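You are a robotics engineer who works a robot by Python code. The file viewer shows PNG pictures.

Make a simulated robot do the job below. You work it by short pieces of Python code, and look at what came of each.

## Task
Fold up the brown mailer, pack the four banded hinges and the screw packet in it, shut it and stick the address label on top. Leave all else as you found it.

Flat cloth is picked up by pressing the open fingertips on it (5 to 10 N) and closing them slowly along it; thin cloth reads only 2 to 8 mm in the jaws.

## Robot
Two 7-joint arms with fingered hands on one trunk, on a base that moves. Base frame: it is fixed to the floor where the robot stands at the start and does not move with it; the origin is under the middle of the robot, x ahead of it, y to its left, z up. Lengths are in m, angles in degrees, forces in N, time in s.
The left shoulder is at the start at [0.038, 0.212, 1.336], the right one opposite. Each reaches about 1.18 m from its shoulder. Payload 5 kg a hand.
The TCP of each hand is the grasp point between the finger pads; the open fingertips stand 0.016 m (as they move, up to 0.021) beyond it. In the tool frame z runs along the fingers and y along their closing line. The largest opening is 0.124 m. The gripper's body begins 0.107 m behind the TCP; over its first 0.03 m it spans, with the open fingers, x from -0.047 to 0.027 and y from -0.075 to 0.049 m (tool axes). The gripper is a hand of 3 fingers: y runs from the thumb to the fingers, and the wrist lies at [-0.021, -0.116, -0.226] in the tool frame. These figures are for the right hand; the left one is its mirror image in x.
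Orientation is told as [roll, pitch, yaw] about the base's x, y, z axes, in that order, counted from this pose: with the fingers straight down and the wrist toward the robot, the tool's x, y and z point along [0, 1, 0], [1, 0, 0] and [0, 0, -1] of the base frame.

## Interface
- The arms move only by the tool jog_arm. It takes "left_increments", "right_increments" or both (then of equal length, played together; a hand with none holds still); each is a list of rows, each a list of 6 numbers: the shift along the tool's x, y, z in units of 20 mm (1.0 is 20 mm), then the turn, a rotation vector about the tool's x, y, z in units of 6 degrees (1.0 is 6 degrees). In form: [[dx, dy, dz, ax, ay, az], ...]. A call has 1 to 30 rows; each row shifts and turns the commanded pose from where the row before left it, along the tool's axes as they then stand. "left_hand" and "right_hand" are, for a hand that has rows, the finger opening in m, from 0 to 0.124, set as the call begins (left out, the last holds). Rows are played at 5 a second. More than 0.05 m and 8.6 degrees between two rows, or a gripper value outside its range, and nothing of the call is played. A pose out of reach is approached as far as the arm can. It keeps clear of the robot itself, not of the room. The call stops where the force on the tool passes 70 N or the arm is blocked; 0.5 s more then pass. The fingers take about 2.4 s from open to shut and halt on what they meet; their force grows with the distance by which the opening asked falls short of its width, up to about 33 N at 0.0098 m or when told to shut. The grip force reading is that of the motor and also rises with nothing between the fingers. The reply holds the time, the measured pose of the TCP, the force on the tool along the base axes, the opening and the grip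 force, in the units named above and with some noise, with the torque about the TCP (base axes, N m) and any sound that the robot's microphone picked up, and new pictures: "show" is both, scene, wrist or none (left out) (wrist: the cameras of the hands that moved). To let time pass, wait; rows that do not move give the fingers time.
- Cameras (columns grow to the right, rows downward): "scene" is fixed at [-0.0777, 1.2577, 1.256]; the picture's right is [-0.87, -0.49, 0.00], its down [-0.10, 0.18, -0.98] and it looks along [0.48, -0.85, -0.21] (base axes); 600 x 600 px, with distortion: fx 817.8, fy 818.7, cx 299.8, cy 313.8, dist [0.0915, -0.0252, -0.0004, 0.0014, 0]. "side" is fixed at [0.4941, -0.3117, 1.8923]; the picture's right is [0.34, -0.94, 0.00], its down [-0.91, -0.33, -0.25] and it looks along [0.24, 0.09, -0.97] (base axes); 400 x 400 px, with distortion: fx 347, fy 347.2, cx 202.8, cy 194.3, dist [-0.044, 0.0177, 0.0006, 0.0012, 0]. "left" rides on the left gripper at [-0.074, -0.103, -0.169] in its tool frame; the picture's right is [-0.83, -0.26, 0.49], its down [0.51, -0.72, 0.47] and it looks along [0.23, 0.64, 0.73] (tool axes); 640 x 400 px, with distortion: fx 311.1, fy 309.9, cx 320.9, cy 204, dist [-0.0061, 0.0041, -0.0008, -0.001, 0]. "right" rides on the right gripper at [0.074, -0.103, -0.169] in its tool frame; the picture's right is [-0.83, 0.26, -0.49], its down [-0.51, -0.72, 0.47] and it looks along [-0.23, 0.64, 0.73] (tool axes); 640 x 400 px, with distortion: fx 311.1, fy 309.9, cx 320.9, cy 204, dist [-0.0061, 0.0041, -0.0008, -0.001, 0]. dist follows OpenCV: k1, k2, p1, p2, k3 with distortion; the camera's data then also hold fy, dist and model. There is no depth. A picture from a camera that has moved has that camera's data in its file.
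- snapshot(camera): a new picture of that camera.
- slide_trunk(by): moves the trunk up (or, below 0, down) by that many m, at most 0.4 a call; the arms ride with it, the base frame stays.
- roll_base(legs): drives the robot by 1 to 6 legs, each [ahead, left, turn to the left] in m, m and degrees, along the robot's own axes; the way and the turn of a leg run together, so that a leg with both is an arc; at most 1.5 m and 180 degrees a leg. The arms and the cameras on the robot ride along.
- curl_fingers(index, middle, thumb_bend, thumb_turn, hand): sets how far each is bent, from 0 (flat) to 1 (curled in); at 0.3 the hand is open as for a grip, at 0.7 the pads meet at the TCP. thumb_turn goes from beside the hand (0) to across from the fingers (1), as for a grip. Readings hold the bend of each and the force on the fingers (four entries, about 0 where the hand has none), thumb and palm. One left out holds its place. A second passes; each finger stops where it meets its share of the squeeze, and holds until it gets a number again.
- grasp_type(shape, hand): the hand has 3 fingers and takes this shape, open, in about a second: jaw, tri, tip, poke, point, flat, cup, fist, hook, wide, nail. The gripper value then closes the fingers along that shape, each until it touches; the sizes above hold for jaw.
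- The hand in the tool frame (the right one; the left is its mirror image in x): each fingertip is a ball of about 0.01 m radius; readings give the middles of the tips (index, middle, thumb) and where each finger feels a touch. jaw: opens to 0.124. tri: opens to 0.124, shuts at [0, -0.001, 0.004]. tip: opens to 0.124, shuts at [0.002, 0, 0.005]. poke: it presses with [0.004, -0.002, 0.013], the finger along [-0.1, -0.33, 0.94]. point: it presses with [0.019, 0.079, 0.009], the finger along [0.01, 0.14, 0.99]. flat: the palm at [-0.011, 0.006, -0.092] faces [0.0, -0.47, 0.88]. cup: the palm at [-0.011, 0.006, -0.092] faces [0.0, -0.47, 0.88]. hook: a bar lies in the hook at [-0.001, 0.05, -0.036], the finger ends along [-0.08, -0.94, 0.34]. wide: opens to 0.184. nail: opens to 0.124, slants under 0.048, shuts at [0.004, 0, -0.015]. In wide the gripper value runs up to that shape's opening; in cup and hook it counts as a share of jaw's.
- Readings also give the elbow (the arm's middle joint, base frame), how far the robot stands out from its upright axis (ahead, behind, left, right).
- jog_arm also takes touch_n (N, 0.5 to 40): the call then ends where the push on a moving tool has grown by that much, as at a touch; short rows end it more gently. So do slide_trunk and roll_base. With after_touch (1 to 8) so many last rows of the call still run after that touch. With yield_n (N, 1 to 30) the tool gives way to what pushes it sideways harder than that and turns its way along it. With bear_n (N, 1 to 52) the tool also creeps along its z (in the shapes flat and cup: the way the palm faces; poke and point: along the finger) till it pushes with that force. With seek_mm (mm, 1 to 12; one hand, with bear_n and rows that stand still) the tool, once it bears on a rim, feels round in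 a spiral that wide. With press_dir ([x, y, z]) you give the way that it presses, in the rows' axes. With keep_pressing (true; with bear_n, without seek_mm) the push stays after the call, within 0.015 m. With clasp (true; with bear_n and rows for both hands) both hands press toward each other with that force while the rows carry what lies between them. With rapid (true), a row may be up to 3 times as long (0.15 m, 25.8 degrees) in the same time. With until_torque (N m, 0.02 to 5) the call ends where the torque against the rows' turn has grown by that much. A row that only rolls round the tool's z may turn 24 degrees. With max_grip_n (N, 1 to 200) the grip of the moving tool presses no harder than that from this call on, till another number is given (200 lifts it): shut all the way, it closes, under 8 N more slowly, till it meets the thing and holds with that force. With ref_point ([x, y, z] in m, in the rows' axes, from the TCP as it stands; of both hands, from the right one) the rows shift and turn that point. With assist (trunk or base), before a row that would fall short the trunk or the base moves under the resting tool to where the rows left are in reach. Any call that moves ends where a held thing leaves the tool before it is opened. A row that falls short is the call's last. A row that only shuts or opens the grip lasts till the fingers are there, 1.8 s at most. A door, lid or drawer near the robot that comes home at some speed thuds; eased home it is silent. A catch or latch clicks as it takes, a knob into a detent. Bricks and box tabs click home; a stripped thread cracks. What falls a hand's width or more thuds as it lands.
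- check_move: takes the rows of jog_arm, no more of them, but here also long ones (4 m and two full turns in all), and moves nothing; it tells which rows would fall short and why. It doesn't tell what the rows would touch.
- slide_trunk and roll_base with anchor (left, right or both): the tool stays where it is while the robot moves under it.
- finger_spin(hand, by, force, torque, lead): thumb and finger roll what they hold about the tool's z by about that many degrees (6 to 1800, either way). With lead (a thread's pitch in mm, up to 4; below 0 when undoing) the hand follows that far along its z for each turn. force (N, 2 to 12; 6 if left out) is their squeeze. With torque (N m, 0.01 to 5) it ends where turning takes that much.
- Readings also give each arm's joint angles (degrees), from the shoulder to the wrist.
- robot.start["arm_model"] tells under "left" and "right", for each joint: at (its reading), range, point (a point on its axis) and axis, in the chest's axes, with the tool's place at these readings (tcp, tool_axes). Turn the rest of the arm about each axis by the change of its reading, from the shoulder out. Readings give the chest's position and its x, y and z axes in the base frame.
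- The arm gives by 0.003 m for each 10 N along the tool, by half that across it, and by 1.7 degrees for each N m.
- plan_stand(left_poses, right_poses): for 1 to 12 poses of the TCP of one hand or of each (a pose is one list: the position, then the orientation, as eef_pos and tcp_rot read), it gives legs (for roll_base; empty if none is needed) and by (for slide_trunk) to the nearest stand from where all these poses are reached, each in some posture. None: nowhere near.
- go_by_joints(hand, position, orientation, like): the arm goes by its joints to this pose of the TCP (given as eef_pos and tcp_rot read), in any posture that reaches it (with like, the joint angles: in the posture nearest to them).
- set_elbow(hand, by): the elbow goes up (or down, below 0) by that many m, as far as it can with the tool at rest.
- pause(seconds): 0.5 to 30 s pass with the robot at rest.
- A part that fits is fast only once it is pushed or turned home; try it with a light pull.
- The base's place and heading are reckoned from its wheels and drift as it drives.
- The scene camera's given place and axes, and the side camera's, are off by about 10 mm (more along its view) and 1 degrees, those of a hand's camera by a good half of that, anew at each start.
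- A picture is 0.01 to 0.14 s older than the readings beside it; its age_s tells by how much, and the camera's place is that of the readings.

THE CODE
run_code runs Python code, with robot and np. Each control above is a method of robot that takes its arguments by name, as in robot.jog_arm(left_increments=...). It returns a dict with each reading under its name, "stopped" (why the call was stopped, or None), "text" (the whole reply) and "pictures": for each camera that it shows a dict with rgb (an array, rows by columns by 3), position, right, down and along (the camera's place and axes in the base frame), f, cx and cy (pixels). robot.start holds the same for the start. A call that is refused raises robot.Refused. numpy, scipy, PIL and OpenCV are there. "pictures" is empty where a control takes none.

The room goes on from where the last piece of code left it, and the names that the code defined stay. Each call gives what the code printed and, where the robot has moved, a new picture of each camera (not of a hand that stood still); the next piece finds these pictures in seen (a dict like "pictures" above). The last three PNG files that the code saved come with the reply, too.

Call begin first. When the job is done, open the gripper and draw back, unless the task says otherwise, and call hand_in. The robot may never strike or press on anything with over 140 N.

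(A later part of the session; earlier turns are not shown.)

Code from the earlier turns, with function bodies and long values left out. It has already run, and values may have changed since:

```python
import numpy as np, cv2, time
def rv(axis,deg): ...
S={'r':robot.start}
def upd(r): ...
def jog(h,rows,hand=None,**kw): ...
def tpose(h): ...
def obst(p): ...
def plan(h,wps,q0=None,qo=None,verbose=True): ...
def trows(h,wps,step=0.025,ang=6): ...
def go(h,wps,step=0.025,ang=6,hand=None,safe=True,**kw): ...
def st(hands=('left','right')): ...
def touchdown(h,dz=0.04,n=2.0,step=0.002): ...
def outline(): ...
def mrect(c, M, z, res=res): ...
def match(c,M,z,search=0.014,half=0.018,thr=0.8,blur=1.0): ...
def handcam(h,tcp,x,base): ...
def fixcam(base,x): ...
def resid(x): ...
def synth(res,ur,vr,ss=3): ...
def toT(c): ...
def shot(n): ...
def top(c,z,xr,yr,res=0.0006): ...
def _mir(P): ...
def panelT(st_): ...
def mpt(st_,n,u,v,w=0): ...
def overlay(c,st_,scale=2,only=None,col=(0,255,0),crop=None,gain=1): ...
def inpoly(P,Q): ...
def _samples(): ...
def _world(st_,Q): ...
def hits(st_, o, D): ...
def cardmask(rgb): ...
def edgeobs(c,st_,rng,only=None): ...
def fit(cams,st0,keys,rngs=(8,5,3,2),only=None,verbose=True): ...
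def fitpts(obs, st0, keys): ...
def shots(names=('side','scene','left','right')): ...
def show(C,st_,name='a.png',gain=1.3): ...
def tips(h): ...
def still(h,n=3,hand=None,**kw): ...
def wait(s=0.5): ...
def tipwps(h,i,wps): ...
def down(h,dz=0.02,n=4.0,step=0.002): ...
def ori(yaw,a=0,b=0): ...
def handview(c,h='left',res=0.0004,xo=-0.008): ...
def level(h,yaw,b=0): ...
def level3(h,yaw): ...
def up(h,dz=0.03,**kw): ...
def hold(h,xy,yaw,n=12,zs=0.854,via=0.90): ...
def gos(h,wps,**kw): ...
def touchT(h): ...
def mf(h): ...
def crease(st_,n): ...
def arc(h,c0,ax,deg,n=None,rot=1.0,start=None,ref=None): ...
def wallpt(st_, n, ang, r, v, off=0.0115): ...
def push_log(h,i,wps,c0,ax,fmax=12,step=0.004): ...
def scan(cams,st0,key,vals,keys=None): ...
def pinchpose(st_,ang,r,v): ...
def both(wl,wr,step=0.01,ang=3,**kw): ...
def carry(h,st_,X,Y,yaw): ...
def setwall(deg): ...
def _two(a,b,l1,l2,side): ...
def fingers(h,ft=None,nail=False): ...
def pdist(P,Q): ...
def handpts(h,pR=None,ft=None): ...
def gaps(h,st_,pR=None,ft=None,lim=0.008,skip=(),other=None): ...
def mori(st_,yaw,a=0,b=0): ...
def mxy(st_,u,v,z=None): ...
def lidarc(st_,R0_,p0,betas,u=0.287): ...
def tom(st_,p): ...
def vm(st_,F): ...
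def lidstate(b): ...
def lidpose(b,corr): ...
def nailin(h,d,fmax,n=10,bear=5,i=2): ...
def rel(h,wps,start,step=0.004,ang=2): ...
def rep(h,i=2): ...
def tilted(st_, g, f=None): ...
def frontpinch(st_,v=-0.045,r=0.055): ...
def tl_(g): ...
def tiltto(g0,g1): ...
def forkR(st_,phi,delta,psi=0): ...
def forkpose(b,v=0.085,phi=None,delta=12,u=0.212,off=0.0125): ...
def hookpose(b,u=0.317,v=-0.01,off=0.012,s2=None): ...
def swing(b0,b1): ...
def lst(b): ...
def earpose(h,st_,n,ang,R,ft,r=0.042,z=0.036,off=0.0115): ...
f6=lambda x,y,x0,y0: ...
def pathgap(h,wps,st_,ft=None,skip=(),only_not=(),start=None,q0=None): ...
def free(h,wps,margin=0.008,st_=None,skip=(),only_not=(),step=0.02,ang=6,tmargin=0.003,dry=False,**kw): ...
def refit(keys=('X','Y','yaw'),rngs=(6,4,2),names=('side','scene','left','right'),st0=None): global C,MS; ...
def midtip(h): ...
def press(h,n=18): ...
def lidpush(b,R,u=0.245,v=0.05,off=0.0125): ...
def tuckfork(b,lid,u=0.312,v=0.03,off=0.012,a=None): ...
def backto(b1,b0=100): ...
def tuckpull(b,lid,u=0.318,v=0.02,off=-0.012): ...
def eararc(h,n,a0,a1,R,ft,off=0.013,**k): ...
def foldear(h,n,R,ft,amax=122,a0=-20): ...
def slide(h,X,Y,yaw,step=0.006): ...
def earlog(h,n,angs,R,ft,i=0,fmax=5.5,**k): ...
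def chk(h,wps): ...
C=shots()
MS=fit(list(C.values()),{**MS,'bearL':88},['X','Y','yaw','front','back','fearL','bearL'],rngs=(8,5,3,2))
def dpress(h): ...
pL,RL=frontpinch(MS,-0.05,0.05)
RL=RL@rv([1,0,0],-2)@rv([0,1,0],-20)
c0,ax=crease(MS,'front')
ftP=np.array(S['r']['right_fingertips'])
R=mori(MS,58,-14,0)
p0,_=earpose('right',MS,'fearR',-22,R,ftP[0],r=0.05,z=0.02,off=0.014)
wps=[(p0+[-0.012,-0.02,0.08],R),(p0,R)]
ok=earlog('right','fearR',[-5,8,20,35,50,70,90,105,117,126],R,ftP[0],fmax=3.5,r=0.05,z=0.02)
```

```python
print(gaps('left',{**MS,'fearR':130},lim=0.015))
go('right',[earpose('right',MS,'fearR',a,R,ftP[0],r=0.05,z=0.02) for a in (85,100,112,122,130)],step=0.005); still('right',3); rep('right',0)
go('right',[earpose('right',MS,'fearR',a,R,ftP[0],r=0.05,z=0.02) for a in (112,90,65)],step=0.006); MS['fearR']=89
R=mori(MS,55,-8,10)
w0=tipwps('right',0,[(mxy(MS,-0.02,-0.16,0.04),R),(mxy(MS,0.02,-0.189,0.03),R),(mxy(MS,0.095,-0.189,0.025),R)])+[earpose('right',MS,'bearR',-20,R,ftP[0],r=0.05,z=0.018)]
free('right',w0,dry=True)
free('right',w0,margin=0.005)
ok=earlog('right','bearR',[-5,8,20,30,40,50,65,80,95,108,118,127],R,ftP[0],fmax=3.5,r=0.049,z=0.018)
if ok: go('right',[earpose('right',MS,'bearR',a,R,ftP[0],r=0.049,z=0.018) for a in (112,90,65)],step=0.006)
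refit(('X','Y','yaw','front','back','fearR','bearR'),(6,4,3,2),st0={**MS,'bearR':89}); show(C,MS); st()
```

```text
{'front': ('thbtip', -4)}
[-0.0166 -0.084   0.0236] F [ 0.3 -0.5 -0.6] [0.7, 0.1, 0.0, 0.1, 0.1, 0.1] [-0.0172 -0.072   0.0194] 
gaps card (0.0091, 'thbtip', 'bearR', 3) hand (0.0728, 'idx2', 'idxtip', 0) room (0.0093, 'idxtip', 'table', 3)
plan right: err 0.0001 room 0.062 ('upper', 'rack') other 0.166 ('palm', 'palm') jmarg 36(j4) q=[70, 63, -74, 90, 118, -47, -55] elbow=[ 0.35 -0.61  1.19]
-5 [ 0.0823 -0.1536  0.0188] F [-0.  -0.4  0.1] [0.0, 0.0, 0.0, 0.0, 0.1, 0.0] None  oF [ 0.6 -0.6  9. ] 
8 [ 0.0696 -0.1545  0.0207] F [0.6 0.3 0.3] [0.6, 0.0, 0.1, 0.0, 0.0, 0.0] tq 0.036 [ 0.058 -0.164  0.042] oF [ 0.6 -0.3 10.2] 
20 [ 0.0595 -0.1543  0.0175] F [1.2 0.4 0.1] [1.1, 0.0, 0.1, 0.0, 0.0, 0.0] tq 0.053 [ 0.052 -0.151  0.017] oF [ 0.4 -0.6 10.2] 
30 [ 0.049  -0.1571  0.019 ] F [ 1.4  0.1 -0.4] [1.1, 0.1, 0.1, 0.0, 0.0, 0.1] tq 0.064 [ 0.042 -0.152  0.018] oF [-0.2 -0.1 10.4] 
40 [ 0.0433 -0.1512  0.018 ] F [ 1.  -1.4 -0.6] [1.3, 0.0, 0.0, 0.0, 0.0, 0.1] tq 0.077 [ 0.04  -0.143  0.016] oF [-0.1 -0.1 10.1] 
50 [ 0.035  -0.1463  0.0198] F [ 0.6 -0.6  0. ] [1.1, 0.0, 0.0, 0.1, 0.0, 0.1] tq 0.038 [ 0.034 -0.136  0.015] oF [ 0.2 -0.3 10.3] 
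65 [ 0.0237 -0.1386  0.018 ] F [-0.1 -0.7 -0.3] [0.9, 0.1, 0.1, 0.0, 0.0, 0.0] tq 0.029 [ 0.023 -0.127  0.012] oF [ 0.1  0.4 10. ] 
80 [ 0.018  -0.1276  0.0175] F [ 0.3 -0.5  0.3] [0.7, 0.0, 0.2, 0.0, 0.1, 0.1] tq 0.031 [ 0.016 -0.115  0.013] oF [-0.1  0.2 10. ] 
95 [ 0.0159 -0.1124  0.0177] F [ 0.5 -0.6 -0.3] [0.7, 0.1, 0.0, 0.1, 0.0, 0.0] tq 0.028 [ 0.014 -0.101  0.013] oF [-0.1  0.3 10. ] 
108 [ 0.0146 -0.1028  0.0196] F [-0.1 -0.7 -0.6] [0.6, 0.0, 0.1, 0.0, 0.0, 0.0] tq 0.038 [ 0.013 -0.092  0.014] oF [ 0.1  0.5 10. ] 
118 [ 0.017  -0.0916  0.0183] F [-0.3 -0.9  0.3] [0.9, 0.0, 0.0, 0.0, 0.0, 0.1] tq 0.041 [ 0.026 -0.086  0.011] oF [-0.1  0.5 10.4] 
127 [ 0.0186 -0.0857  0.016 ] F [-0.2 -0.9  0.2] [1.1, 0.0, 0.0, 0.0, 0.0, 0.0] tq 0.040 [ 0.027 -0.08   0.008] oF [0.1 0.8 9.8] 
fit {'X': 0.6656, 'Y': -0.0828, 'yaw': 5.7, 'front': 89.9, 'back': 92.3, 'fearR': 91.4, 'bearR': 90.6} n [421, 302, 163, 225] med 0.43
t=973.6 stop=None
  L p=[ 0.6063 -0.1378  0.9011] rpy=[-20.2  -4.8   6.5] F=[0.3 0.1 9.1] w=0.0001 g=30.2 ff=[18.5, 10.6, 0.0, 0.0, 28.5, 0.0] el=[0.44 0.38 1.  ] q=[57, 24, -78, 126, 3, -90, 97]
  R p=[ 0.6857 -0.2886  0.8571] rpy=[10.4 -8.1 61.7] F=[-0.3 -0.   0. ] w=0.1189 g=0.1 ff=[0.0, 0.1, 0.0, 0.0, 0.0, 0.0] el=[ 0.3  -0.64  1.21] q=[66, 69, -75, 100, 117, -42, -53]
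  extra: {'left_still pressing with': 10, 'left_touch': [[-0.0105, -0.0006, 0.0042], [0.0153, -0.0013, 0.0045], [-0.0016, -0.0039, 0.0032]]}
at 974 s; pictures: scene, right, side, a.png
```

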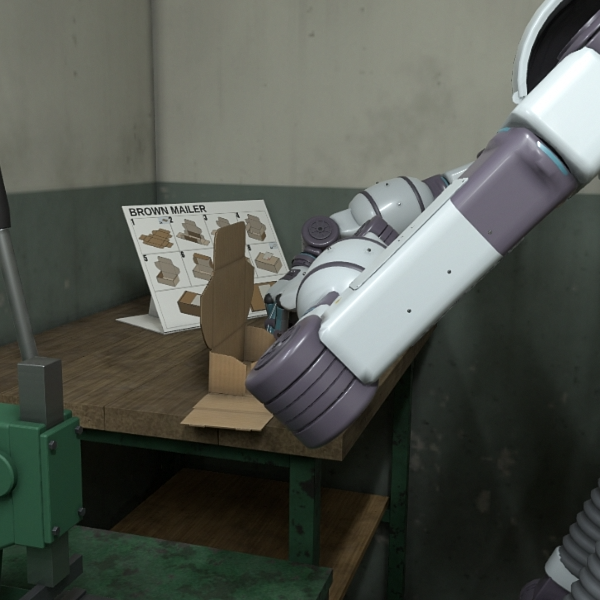

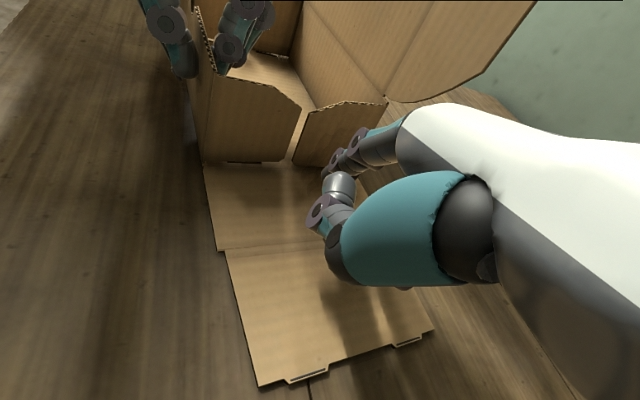

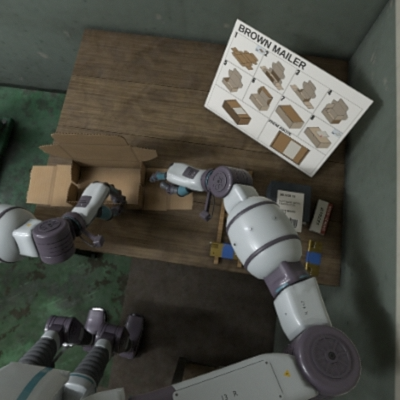

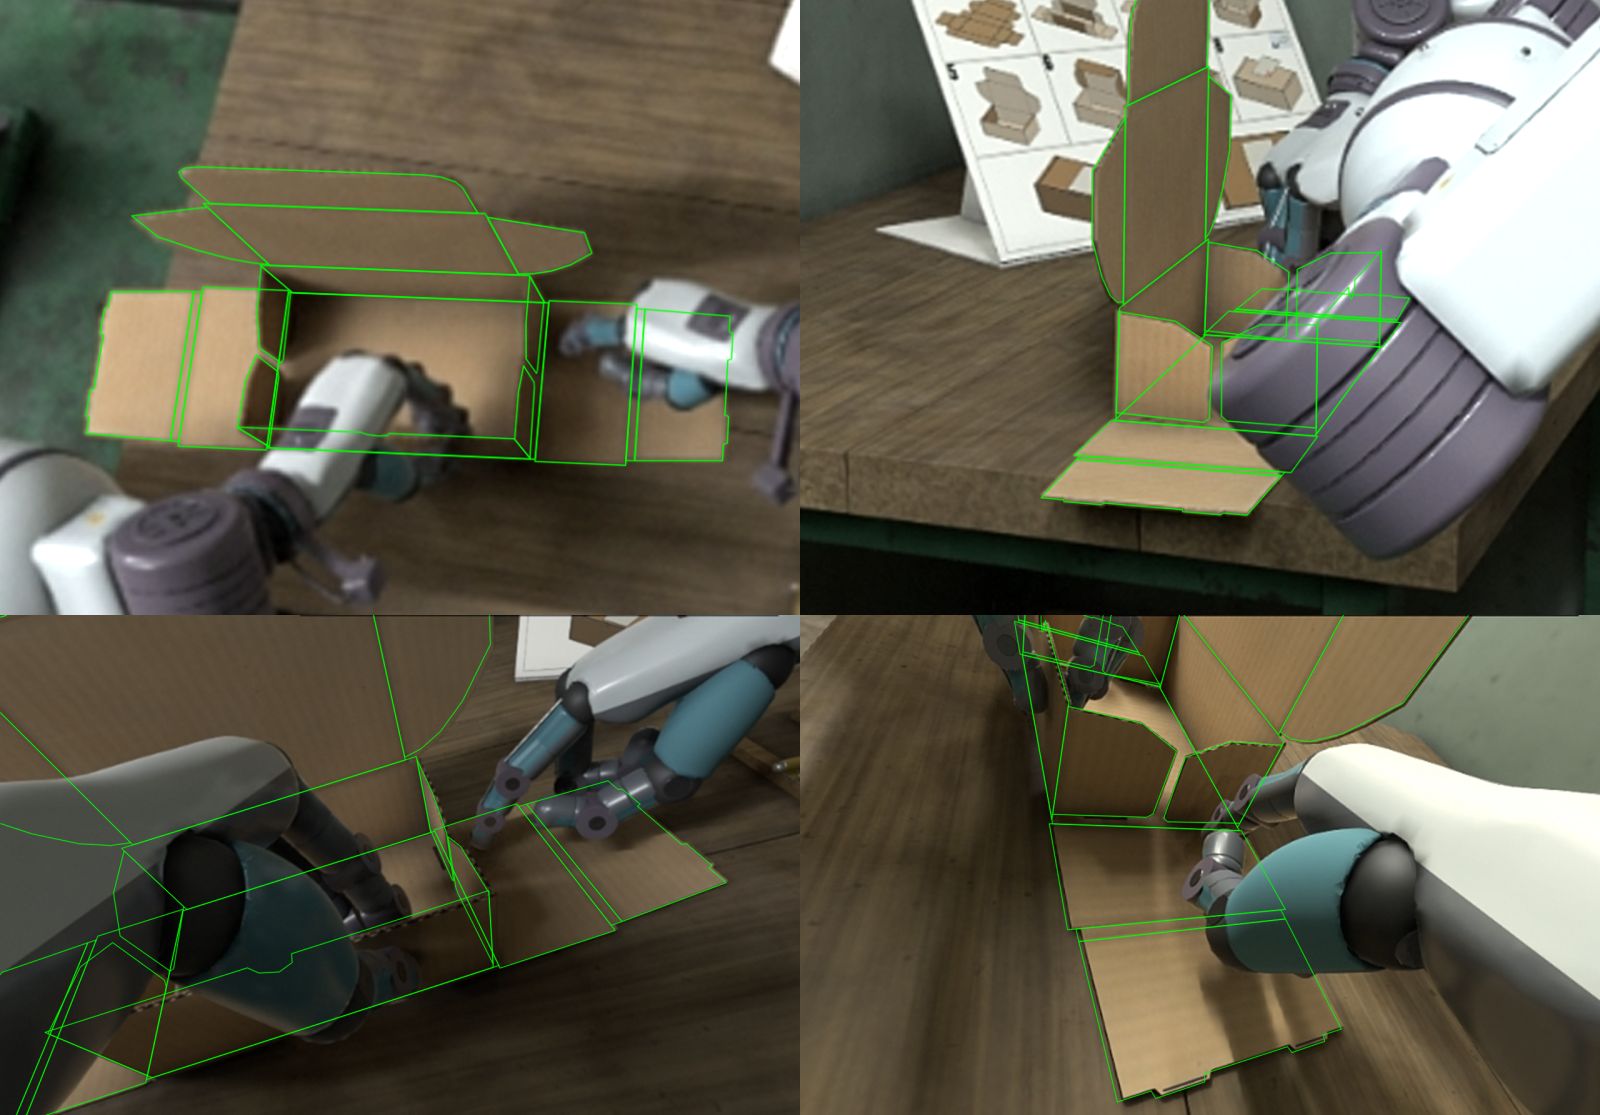

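```python
src='''
def jawft(h,w):
    m=1 if h=='right' else -1; y=w/2+0.01
    return np.array([[0.008*m,y,0.005],[-0.016*m,y,0.005],[0,-y-0.0005,0.003]])
def wst(st_,S_,A,phi,Bm=None):
    Bv=phi/2 if Bm is None else Bm
    return {**st_,'side'+S_:A,'strip'+S_:Bv,'inner'+S_:phi-Bv}
def rollpose(h,st_,S_,A,phi,r,a,w,u=0.0,dyaw=0,off=0.012,ft=None):
    s=1 if S_=='L' else -1; s2=wst(st_,S_,A,phi); R=mori(st_,-90*s+dyaw*s,a)
    ft=jawft(h,w) if ft is None else ft; f=(ft[0]+ft[1])/2
    return mpt(s2,'inner'+S_,u,s*(0.188+r),-off)-R@f,R
def hz(st_,S_,p):
    q=tom(st_,p); return np.round([q[0],0.1085-abs(q[1]),q[2]],4)
'''
exec(src); open('/workdir/lib9.py','w').write(src)
seq=[(0,0,0.058,-60,0.03),(20,5,0.058,-60,0.03),(40,8,0.058,-58,0.03),(60,10,0.055,-55,0.03),(75,10,0.048,-50,0.05),(90,15,0.04,-45,0.05),(90,45,0.036,-40,0.05),(90,70,0.038,-35,0.05),(90,90,0.04,-30,0.05),(90,115,0.04,-20,0.046),(90,135,0.04,-10,0.036),(90,160,0.04,-3,0.022),(90,180,0.04,0,0.01)]
for (X,Y,yw) in [(0.6656,-0.0828,5.7),(0.68,-0.06,20),(0.68,-0.04,30)]:
    M1={**MS,'X':X,'Y':Y,'yaw':yw,'back':88,'front':88}; print('---',X,Y,yw)
    W=[]
    for A,phi,r,a,w in seq:
        pR=rollpose('left',M1,'L',A,phi,r,a,w,u=-0.005); W.append(pR); ft=jawft('left',w)
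        if yw==20 or A==0: print(A,phi,'thumb',hz(M1,'L',pR[0]+pR[1]@ft[2]),'idx',hz(M1,'L',pR[0]+pR[1]@ft[0]),gaps('left',wst(M1,'L',A,phi),pR,ft,lim=0.006,skip=('idxtip','midtip')))
    q0=plan('left',[(np.array([0.6,0.1,1.0]),ori(-30,-10)),(np.array([0.58,0.26,0.95]),mori(M1,-80,-40))],verbose=False)['q']
    plan('left',W,q0=q0)
```

```text
--- 0.6656 -0.0828 5.7
0 0 thumb [-0.009  -0.1645 -0.0527] idx [-0.017  -0.1375 -0.01  ] {'innerL': ('idx2', -10), 'table': ('wrist', -77)}
plan left: err 0.0002 room -0.026 ('wrist', 'press') other 0.244 ('palm', 'palm') jmarg 0(j3) q=[126, 25, -147, 113, -38, 4, 123] elbow=[0.57 0.41 1.46]
--- 0.68 -0.06 20
0 0 thumb [-0.009  -0.1645 -0.0527] idx [-0.017  -0.1375 -0.01  ] {'innerL': ('idx2', -10), 'table': ('wrist', -77)}
20 5 thumb [-0.009  -0.1592  0.0004] idx [-0.017  -0.1322  0.0431] {'innerL': ('idx2', -9), 'table': ('wrist', -23)}
40 8 thumb [-0.009  -0.1368  0.0468] idx [-0.017  -0.1083  0.0885] {'innerL': ('idx2', -4)}
60 10 thumb [-0.009  -0.0999  0.0785] idx [-0.017  -0.0693  0.1187] {'innerL': ('mid2', 0)}
75 10 thumb [-0.009 -0.083  0.073] idx [-0.017  -0.0361  0.1257] {'innerL': ('idx2', 1)}
90 15 thumb [-0.009  -0.0516  0.0747] idx [-0.017  -0.0003  0.1232] {'innerL': ('idx2', 2)}
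90 45 thumb [-0.009  -0.0356  0.0711] idx [-0.017   0.0196  0.1149] {'innerL': ('mid2', 4)}
90 70 thumb [-0.009  -0.0233  0.0657] idx [-0.017   0.0356  0.1045] {'innerL': ('mid2', 4)}
90 90 thumb [-0.009  -0.0171  0.0579] idx [-0.017   0.0449  0.0914] {'sideL': ('thbtip', 5), 'innerL': ('mid2', 5)}
90 115 thumb [-0.009  -0.0159  0.0514] idx [-0.017   0.0472  0.0722] {'sideL': ('thbtip', 4), 'innerL': ('mid2', 4)}
90 135 thumb [-0.009  -0.0128  0.0495] idx [-0.017   0.0432  0.0574] {'fearL': ('thbtip', 4), 'sideL': ('thbtip', 1), 'innerL': ('mid2', 4)}
90 160 thumb [-0.009  -0.0107  0.042 ] idx [-0.017   0.0319  0.0422] {'fearL': ('thbtip', 2), 'sideL': ('thbtip', -1), 'innerL': ('mid2', 4)}
90 180 thumb [-0.009  -0.0115  0.0365] idx [-0.017   0.019   0.0345] {'fearL': ('thbtip', 3), 'sideL': ('thbtip', -1), 'innerL': ('idx2', 3)}
plan left: err 0.0002 room 0.080 ('wrist', 'press') other 0.262 ('palm', 'palm') jmarg 1(j3) q=[126, 29, -146, 119, 26, -10, 68] elbow=[0.55 0.44 1.45]
--- 0.68 -0.04 30
0 0 thumb [-0.009  -0.1645 -0.0527] idx [-0.017  -0.1375 -0.01  ] {'innerL': ('idx2', -10), 'table': ('wrist', -77)}
plan left: err 0.0001 room 0.084 ('palm', 'table') other 0.278 ('palm', 'palm') jmarg 1(j7) q=[34, 32, -34, 124, -133, 79, 171] elbow=[0.3  0.45 0.95]
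at 974 s; pictures: none, as the robot has not moved
```

```python
def thumbwing(h,st_,S_,A,a,s_=0.137,w=0.124,u=0.0,dyaw=0,off=0.014,ft=None):
    s=1 if S_=='L' else -1; s2=wst(st_,S_,A,0); R=mori(st_,-90*s+dyaw*s,a); ft=jawft(h,w) if ft is None else ft
    return mpt(s2,'inner'+S_,u,s*(0.1085+s_),-off)-R@ft[2],R
seq2=[(55,0,0.062,-50,0.03),(75,10,0.05,-47,0.05)]+seq[5:]
for (X,Y,yw,dy) in [(0.6656,-0.0828,5.7,25),(0.675,-0.07,15,15),(0.675,-0.06,20,10)]:
    M1={**MS,'X':X,'Y':Y,'yaw':yw,'back':88,'front':88}; print('---',X,Y,yw)
    qn=[63,76,-78,132,56,-27,8]
    W=[thumbwing('left',M1,'L',A,a,dyaw=dy,off=o) for A,a,o in [(0,-45,0.03),(0,-45,0.02),(20,-45,0.018),(45,-40,0.014),(70,-30,0.012),(90,-20,0.012)]]
    print('tip',mpt(M1,'innerL',0,0.258),[gaps('left',wst(M1,'L',A,0),p_,jawft('left',0.124),lim=0.006) for p_,A in zip(W,(0,0,20,45,70,90))])
    q=plan('left',W[:1],q0=qn)['q']; q=plan('left',W,q0=q)['q']
    W=[rollpose('left',M1,'L',A,phi,r,a,w,u=-0.005,dyaw=dy*max(0,(90-phi)/90)) for A,phi,r,a,w in seq2]
    plan('left',W,q0=q)
```

```text
--- 0.6656 -0.0828 5.7
tip [0.64   0.1739 0.854 ] [{'innerL': ('thb1', -4), 'table': ('thbtip', -38)}, {'innerL': ('thb2', -7), 'table': ('thbtip', -28)}, {'innerL': ('thb2', -1), 'dustL': ('midtip', 3)}, {'innerL': ('thb2', 1), 'dustL': ('midtip', 2)}, {'lid': ('midtip', -3), 'tuck': ('mid2', -2), 'innerL': ('thbtip', 0)}, {'lid': ('midtip', -8), 'tuck': ('mid2', -7), 'innerL': ('thbtip', 0)}]
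plan left: err 0.0000 room 0.078 ('fore', 'press') other 0.417 ('palm', 'palm') jmarg 16(j4) q=[78, 63, -107, 111, 58, 25, 0] elbow=[0.35 0.63 1.21]
plan left: err 0.0001 room 0.078 ('fore', 'press') other 0.276 ('palm', 'palm') jmarg 18(j4) q=[65, 46, -61, 124, 55, -46, 12] elbow=[0.42 0.54 1.11]
plan left: err 0.0001 room 0.065 ('fore', 'press') other 0.244 ('palm', 'palm') jmarg 0(j3) q=[126, 25, -147, 113, -37, 4, 123] elbow=[0.57 0.41 1.46]
--- 0.675 -0.07 15
tip [0.6082 0.1792 0.854 ] [{'innerL': ('thb1', -2), 'table': ('thbtip', -38)}, {'innerL': ('thb2', -6), 'table': ('thbtip', -28)}, {'innerL': ('thb2', -1)}, {'innerL': ('thb2', 1)}, {'innerL': ('thbtip', 0)}, {'innerL': ('thbtip', 0)}]
plan left: err 0.0000 room 0.084 ('palm', 'table') other 0.428 ('palm', 'palm') jmarg 15(j4) q=[75, 66, -105, 114, 56, 25, 0] elbow=[0.33 0.64 1.21]
plan left: err 0.0001 room 0.084 ('palm', 'table') other 0.285 ('palm', 'palm') jmarg 16(j4) q=[64, 48, -61, 125, 56, -45, 11] elbow=[0.41 0.55 1.12]
plan left: err 0.0002 room 0.077 ('fore', 'press') other 0.254 ('palm', 'palm') jmarg 7(j3) q=[121, 33, -140, 117, 62, -12, 25] elbow=[0.55 0.46 1.42]
--- 0.675 -0.06 20
tip [0.5868 0.1824 0.854 ] [{'innerL': ('thb1', -2), 'table': ('thbtip', -38)}, {'innerL': ('thb2', -5), 'table': ('thbtip', -28)}, {'innerL': ('thb2', -1)}, {'innerL': ('thb2', 1)}, {'innerL': ('thbtip', 0)}, {'innerL': ('thbtip', 0)}]
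plan left: err 0.0001 room 0.085 ('palm', 'table') other 0.435 ('palm', 'palm') jmarg 15(j4) q=[69, 68, -100, 116, 53, 23, 0] elbow=[0.3  0.65 1.2 ]
plan left: err 0.0001 room 0.085 ('palm', 'table') other 0.292 ('palm', 'palm') jmarg 14(j4) q=[63, 49, -60, 127, 56, -46, 11] elbow=[0.4  0.56 1.11]
plan left: err 0.0001 room 0.087 ('fore', 'press') other 0.263 ('palm', 'palm') jmarg 15(j4) q=[93, 48, -104, 120, 64, -38, 9] elbow=[0.47 0.55 1.25]
at 974 s; pictures: none, as the robot has not moved
```

```python
R=mori(MS,40,-10,0)
w0=tipwps('right',0,[(mxy(MS,0.0,-0.15,0.11),mori(MS,50,-8,5)),(mxy(MS,0.02,-0.10,0.115),R),(mxy(MS,0.035,-0.075,0.105),R)])
free('right',w0,dry=True)
print(gaps('right',{**MS,'back':83},tipwps('right',0,[(mxy(MS,0.068,-0.075,0.10),R)])[0],lim=0.012,other=handpts('left')))
free('right',w0,margin=0.006)
for u in (0.05,0.058,0.064,0.07):
    go('right',tipwps('right',0,[(mxy(MS,u,-0.075,0.102),R)]),step=0.004); still('right',3); rep('right',0)
refit(('back','lid'),(10,6,3,2),st0={**MS,'back':83})
go('right',tipwps('right',0,[(mxy(MS,0.03,-0.075,0.11),R)]),step=0.005)
refit(('X','Y','yaw','front','back','lid'),(10,6,3,2),st0={**MS,'back':88}); show(C,MS); st()
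```

```text
gaps card (0.0154, 'idx2', 'lid', 2) hand (0.0543, 'thbtip', 'idx0', 2) room (0.017, 'idxtip', 'table', 0)
plan right: err 0.0000 room 0.059 ('upper', 'rack') other 0.069 ('cam', 'cam') jmarg 19(j4) q=[71, 75, -77, 124, 64, -31, 9] elbow=[ 0.28 -0.66  1.25]
{'lid': ('idxtip', 0)}
[ 0.0478 -0.0772  0.1027] F [-0.2 -0.1 -0.2] [0.0, 0.0, 0.0, 0.1, 0.1, 0.0] None 
[ 0.0609 -0.0732  0.1016] F [-0.2 -0.1 -0.3] [0.3, 0.1, 0.1, 0.1, 0.1, 0.0] None 
[ 0.0622 -0.0771  0.1029] F [-0.2  0.1  0. ] [0.4, 0.1, 0.0, 0.0, 0.0, 0.0] [ 0.0734 -0.0748  0.0966] 
[ 0.0712 -0.0749  0.102 ] F [-0.3  0.  -0.2] [0.5, 0.1, 0.0, 0.0, 0.1, 0.0] [ 0.0807 -0.0699  0.0977] 
fit {'back': 79.3, 'lid': 1.7} n [349, 276, 180, 214] med 0.62
fit {'X': 0.6665, 'Y': -0.0841, 'yaw': 5.1, 'front': 89.5, 'back': 87.8, 'lid': -2.2} n [345, 257, 177, 207] med 0.46
t=987.3 stop=None
  L p=[ 0.6057 -0.1387  0.9022] rpy=[-20.3  -4.8   6.4] F=[ 1.4 -3.7 10.9] w=0.0001 g=29.8 ff=[18.0, 14.6, 0.0, 0.0, 31.6, 0.0] el=[0.45 0.38 1.  ] q=[57, 23, -78, 126, 3, -90, 97]
  R p=[ 0.662  -0.2201  0.9497] rpy=[ 0.1 -9.9 45.9] F=[-0.4  1.2  0.4] w=0.0003 g=0.0 ff=[0.1, 0.0, 0.0, 0.1, 0.0, 0.0] el=[ 0.27 -0.66  1.25] q=[71, 75, -77, 125, 63, -32, 10]
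  extra: {'left_still pressing with': 10, 'left_touch': [[-0.0103, -0.0003, 0.0042], [0.0176, 0.0003, 0.0043], [0.0005, -0.0035, 0.0031]]}
at 987 s; pictures: scene, right, side, a.png
```

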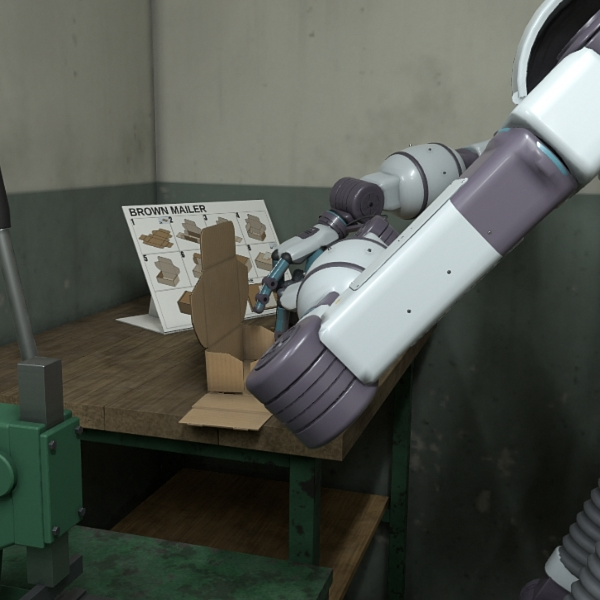

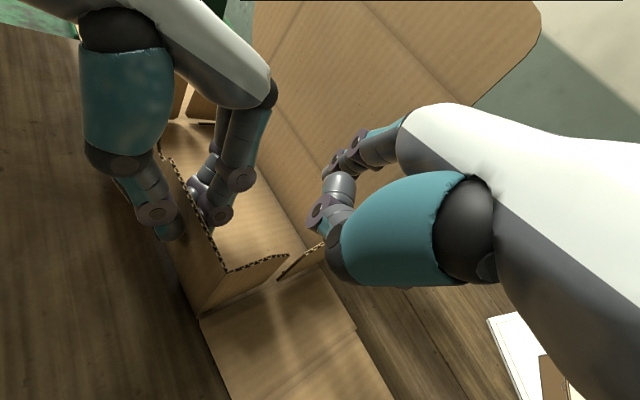

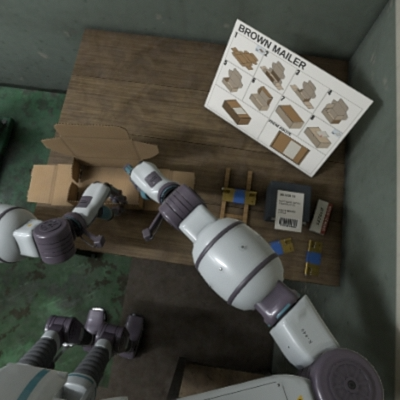

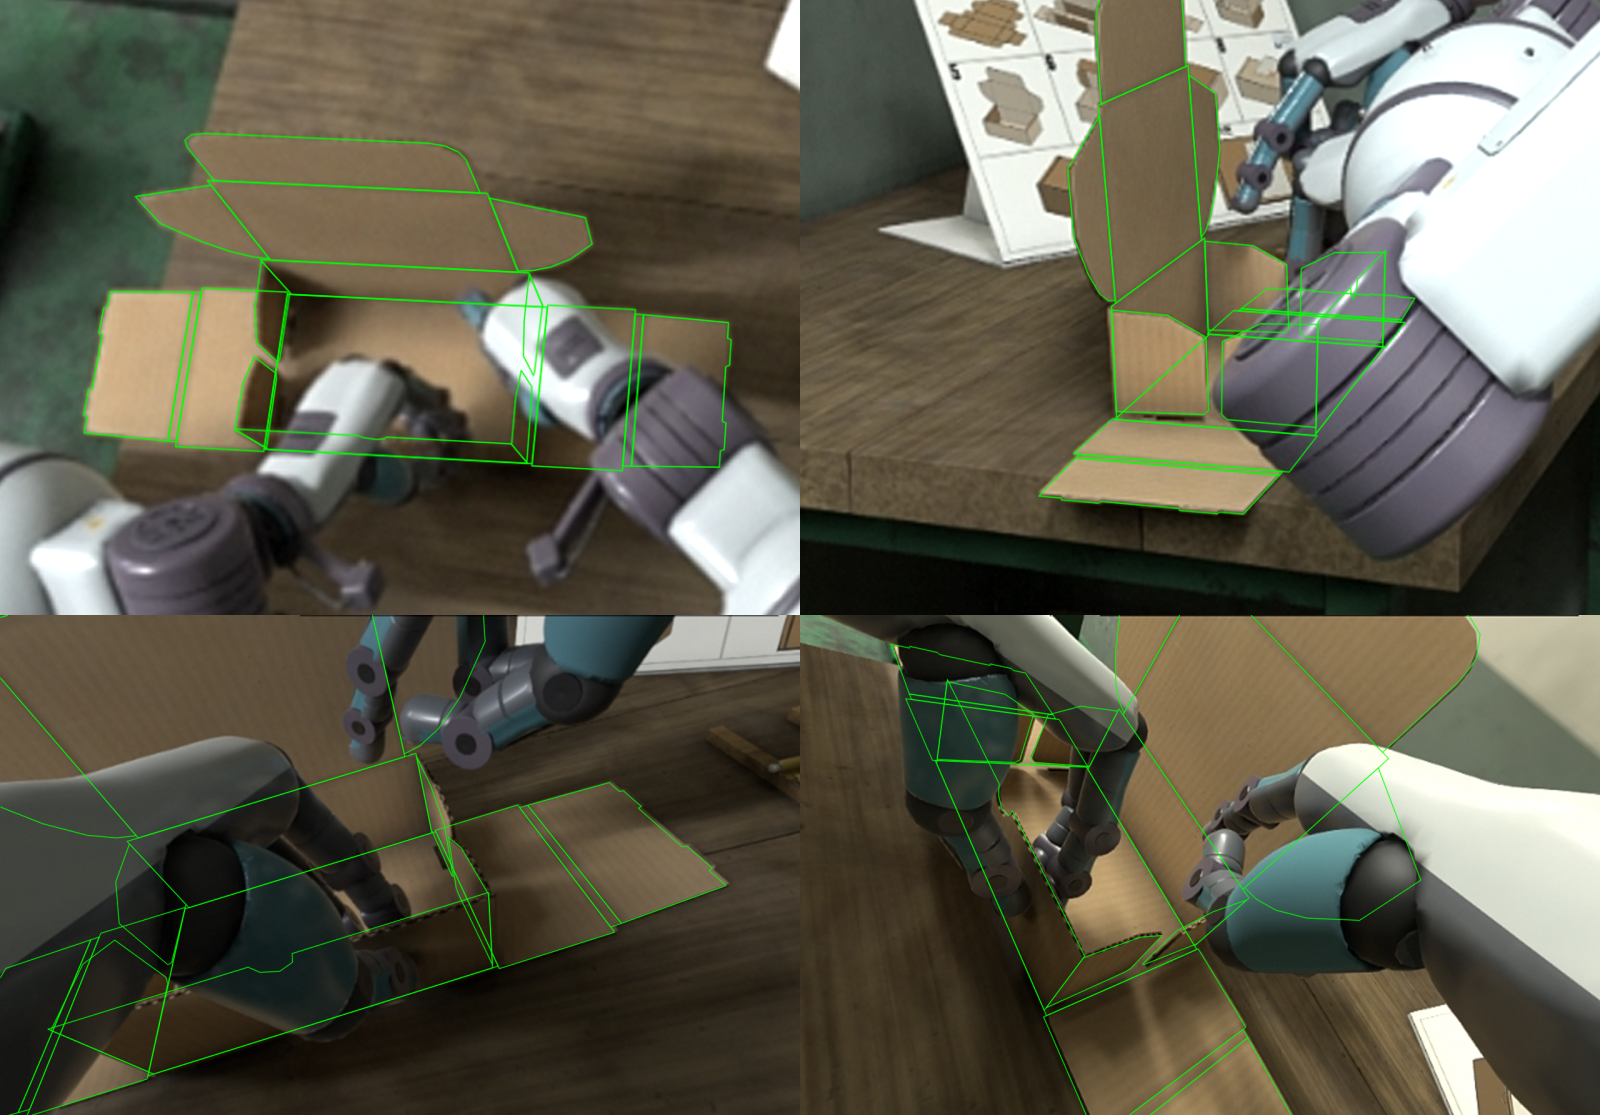

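```python
free('right',tipwps('right',0,[(mxy(MS,-0.03,-0.15,0.17),mori(MS,50,-8))]))
upd(robot.grasp_type(shape='jaw',hand='right')); still('right',8,0.0,max_grip_n=10)
refit(('X','Y','yaw','front','back','lid','fearL','fearR','bearL','bearR'),(8,5,3,2),st0={**MS,'bearR':86}); show(C,MS)
plan('left',[carry('left',MS,0.675,-0.068,17)]); st()
```

```text
fit {'X': 0.6665, 'Y': -0.0824, 'yaw': 5.3, 'front': 89.4, 'back': 89.0, 'lid': -2.8, 'fearL': 94.6, 'fearR': 90.9, 'bearL': 92.6, 'bearR': 87.8} n [416, 253, 190, 261] med 0.47
plan left: err 0.0000 room 0.102 ('fore', 'table') other 0.119 ('cam', 'palm') jmarg 16(j6) q=[56, 20, -76, 122, -1, -99, 103] elbow=[0.44 0.35 0.98]
t=995.8 stop=None
  L p=[ 0.6074 -0.1361  0.9006] rpy=[-20.2  -4.9   6.6] F=[ 0.9 -3.  10.3] w=0.0001 g=29.8 ff=[19.2, 11.8, 0.1, 0.0, 30.8, 0.0] el=[0.44 0.38 1.  ] q=[57, 23, -78, 126, 3, -90, 97]
  R p=[ 0.6204 -0.3095  1.0123] rpy=[-0.5 -7.9 54.8] F=[ 0.  -0.1  0.1] w=0.0001 g=10.0 ff=[0.0, 0.0, 0.0, 0.1, 0.1, 0.0] el=[ 0.19 -0.68  1.32] q=[75, 88, -74, 126, 99, -36, -27]
  extra: {'left_still pressing with': 10, 'left_touch': [[-0.0103, -0.0001, 0.0044], [0.0165, -0.0008, 0.0037], [0.0015, -0.004, 0.0026]]}
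at 996 s; pictures: scene, right, side, a.png
```

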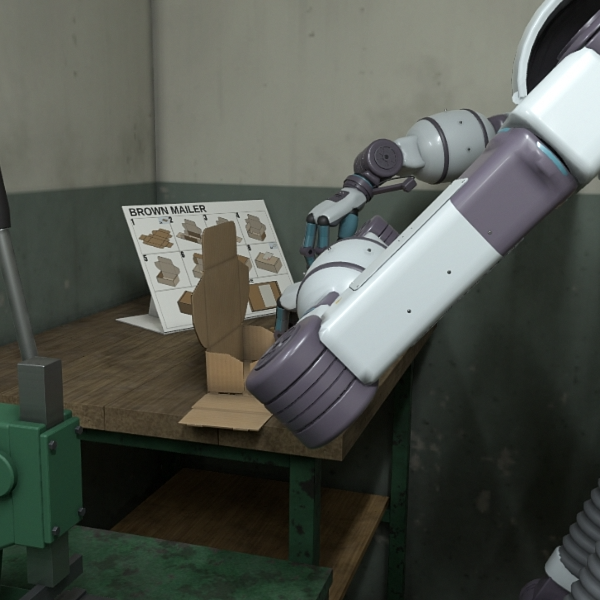

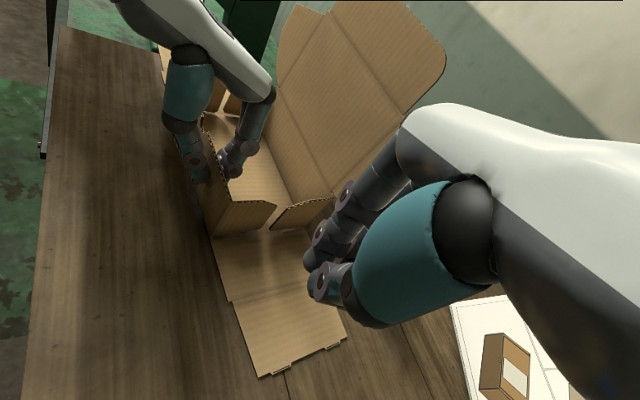

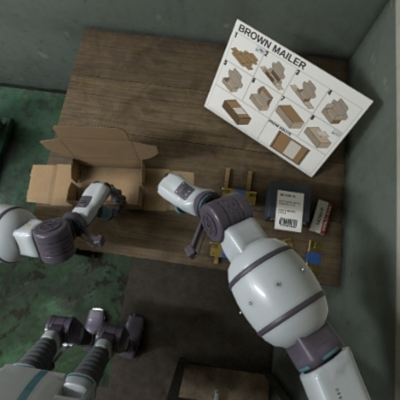

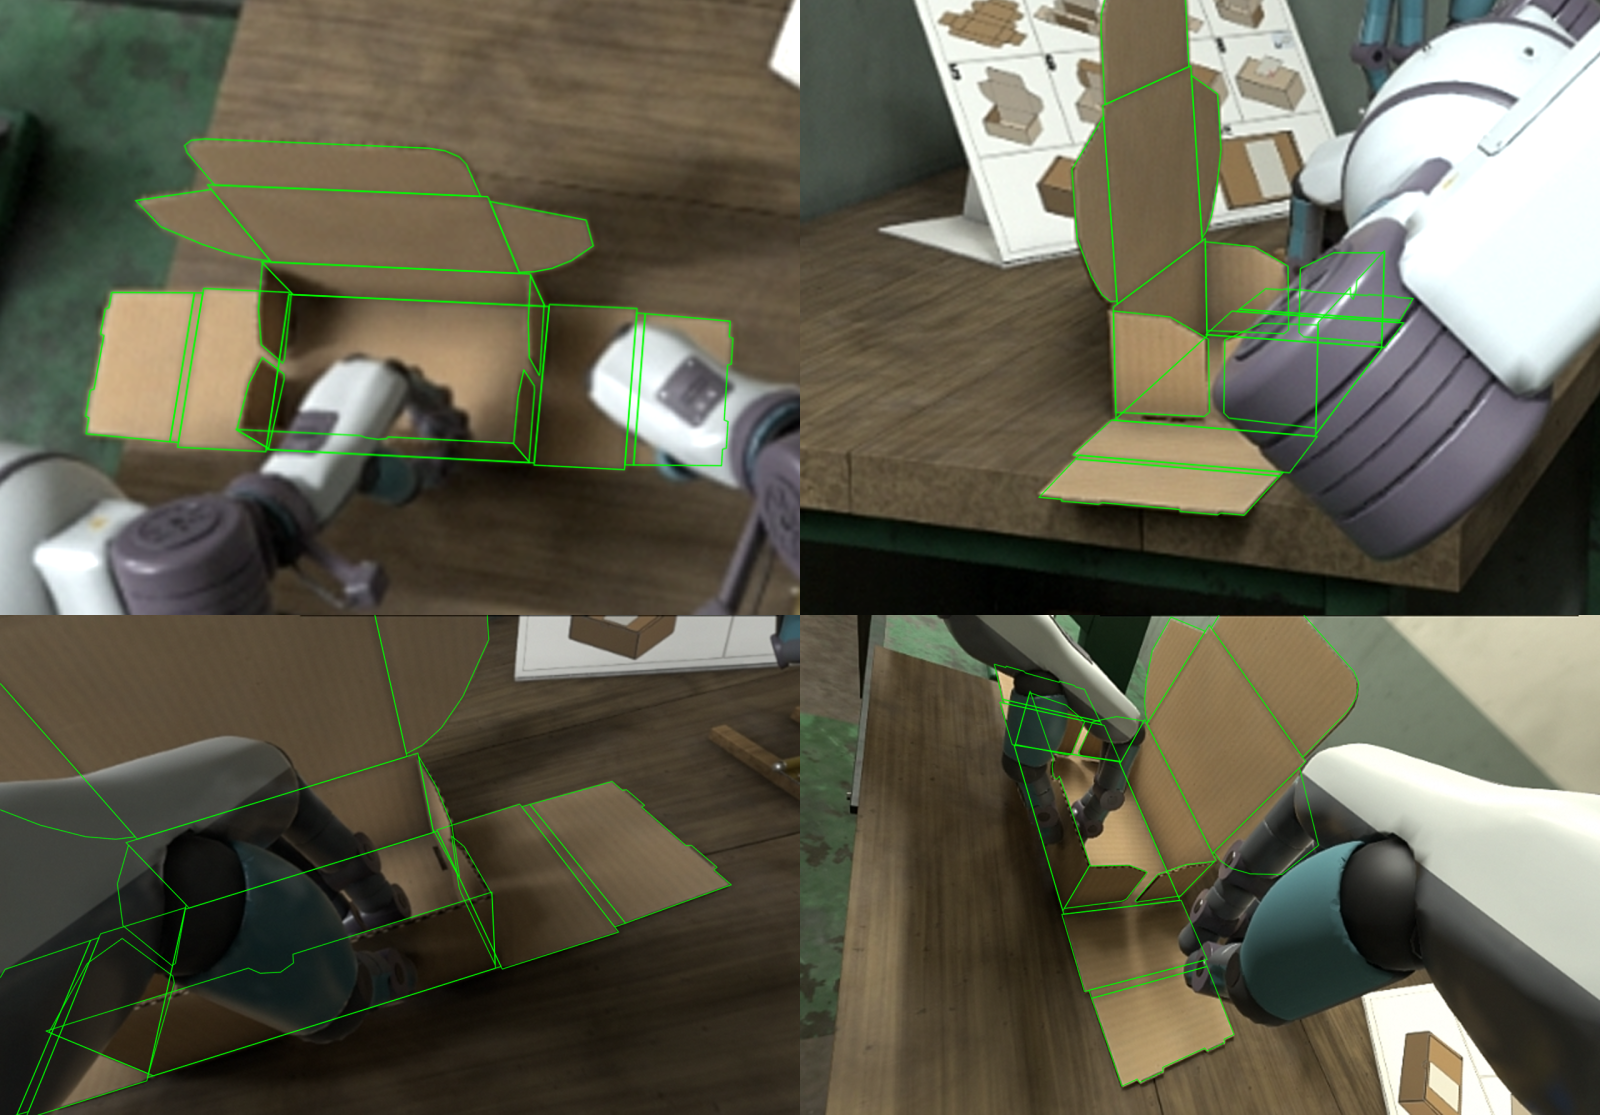

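```python
c0,ax=crease(MS,'front')
r=jog('left',trows('left',arc('left',c0,ax,-4,n=3),0.002,2)+[[0]*6]*3,bear_n=10,press_dir=dpress('left')); st(('left',))
refit(('X','Y','yaw','front'),(6,4,3,2))
still('left',8,bear_n=1,press_dir=dpress('left')); st(('left',))
slide('left',0.675,-0.068,17); show(C,MS); st(('left',))
```

```text
t=997.5 stop=None
  L p=[ 0.6027 -0.1379  0.9011] rpy=[-20.4  -9.    6.8] F=[-0.2 -0.1  9.9] w=0.0001 g=29.8 ff=[18.1, 12.8, 0.0, 0.1, 29.9, 0.1] el=[0.44 0.38 0.99] q=[56, 23, -80, 126, -3, -91, 97]
  extra: {'left_touch': [[-0.0087, -0.0007, 0.004], [0.0162, -0.0011, 0.0032], [0.0002, -0.0046, 0.0028]]}
fit {'X': 0.666, 'Y': -0.0831, 'yaw': 5.2, 'front': 86.1} n [407, 272, 186, 261] med 0.48
t=999.3 stop=None
  L p=[ 0.6026 -0.1382  0.9016] rpy=[-20.2  -8.7   6.8] F=[ 0.1 -0.3  2.8] w=0.0001 g=29.9 ff=[17.9, 11.4, 0.0, 0.0, 28.5, 0.0] el=[0.44 0.38 0.99] q=[56, 23, -80, 126, -3, -91, 97]
  extra: {'left_touch': [[-0.0085, -0.0001, 0.0037], [0.0159, -0.0015, 0.004], [0.0009, -0.0046, 0.0032]]}
scan yaw best 15.5 [210, 342, 434, 547, 517, 346, 189, 75, 0]
fit {'X': 0.6749, 'Y': -0.0691, 'yaw': 16.0, 'front': 86.3, 'back': 90.1} n [426, 328, 187, 270] med 0.44
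t=1001.7 stop=None
  L p=[ 0.6246 -0.1352  0.9015] rpy=[-20.2  -9.   18.8] F=[ 0.5 -0.3  0.1] w=0.0001 g=29.6 ff=[17.2, 11.1, 0.0, 0.1, 28.1, 0.0] el=[0.44 0.34 0.98] q=[55, 19, -78, 123, -7, -100, 102]
  extra: {'left_touch': [[-0.0091, -0.0014, 0.0039], [0.0137, -0.0005, 0.0036], [0.0001, -0.0036, 0.0036]]}
at 1002 s; pictures: scene, left, side, a.png
```

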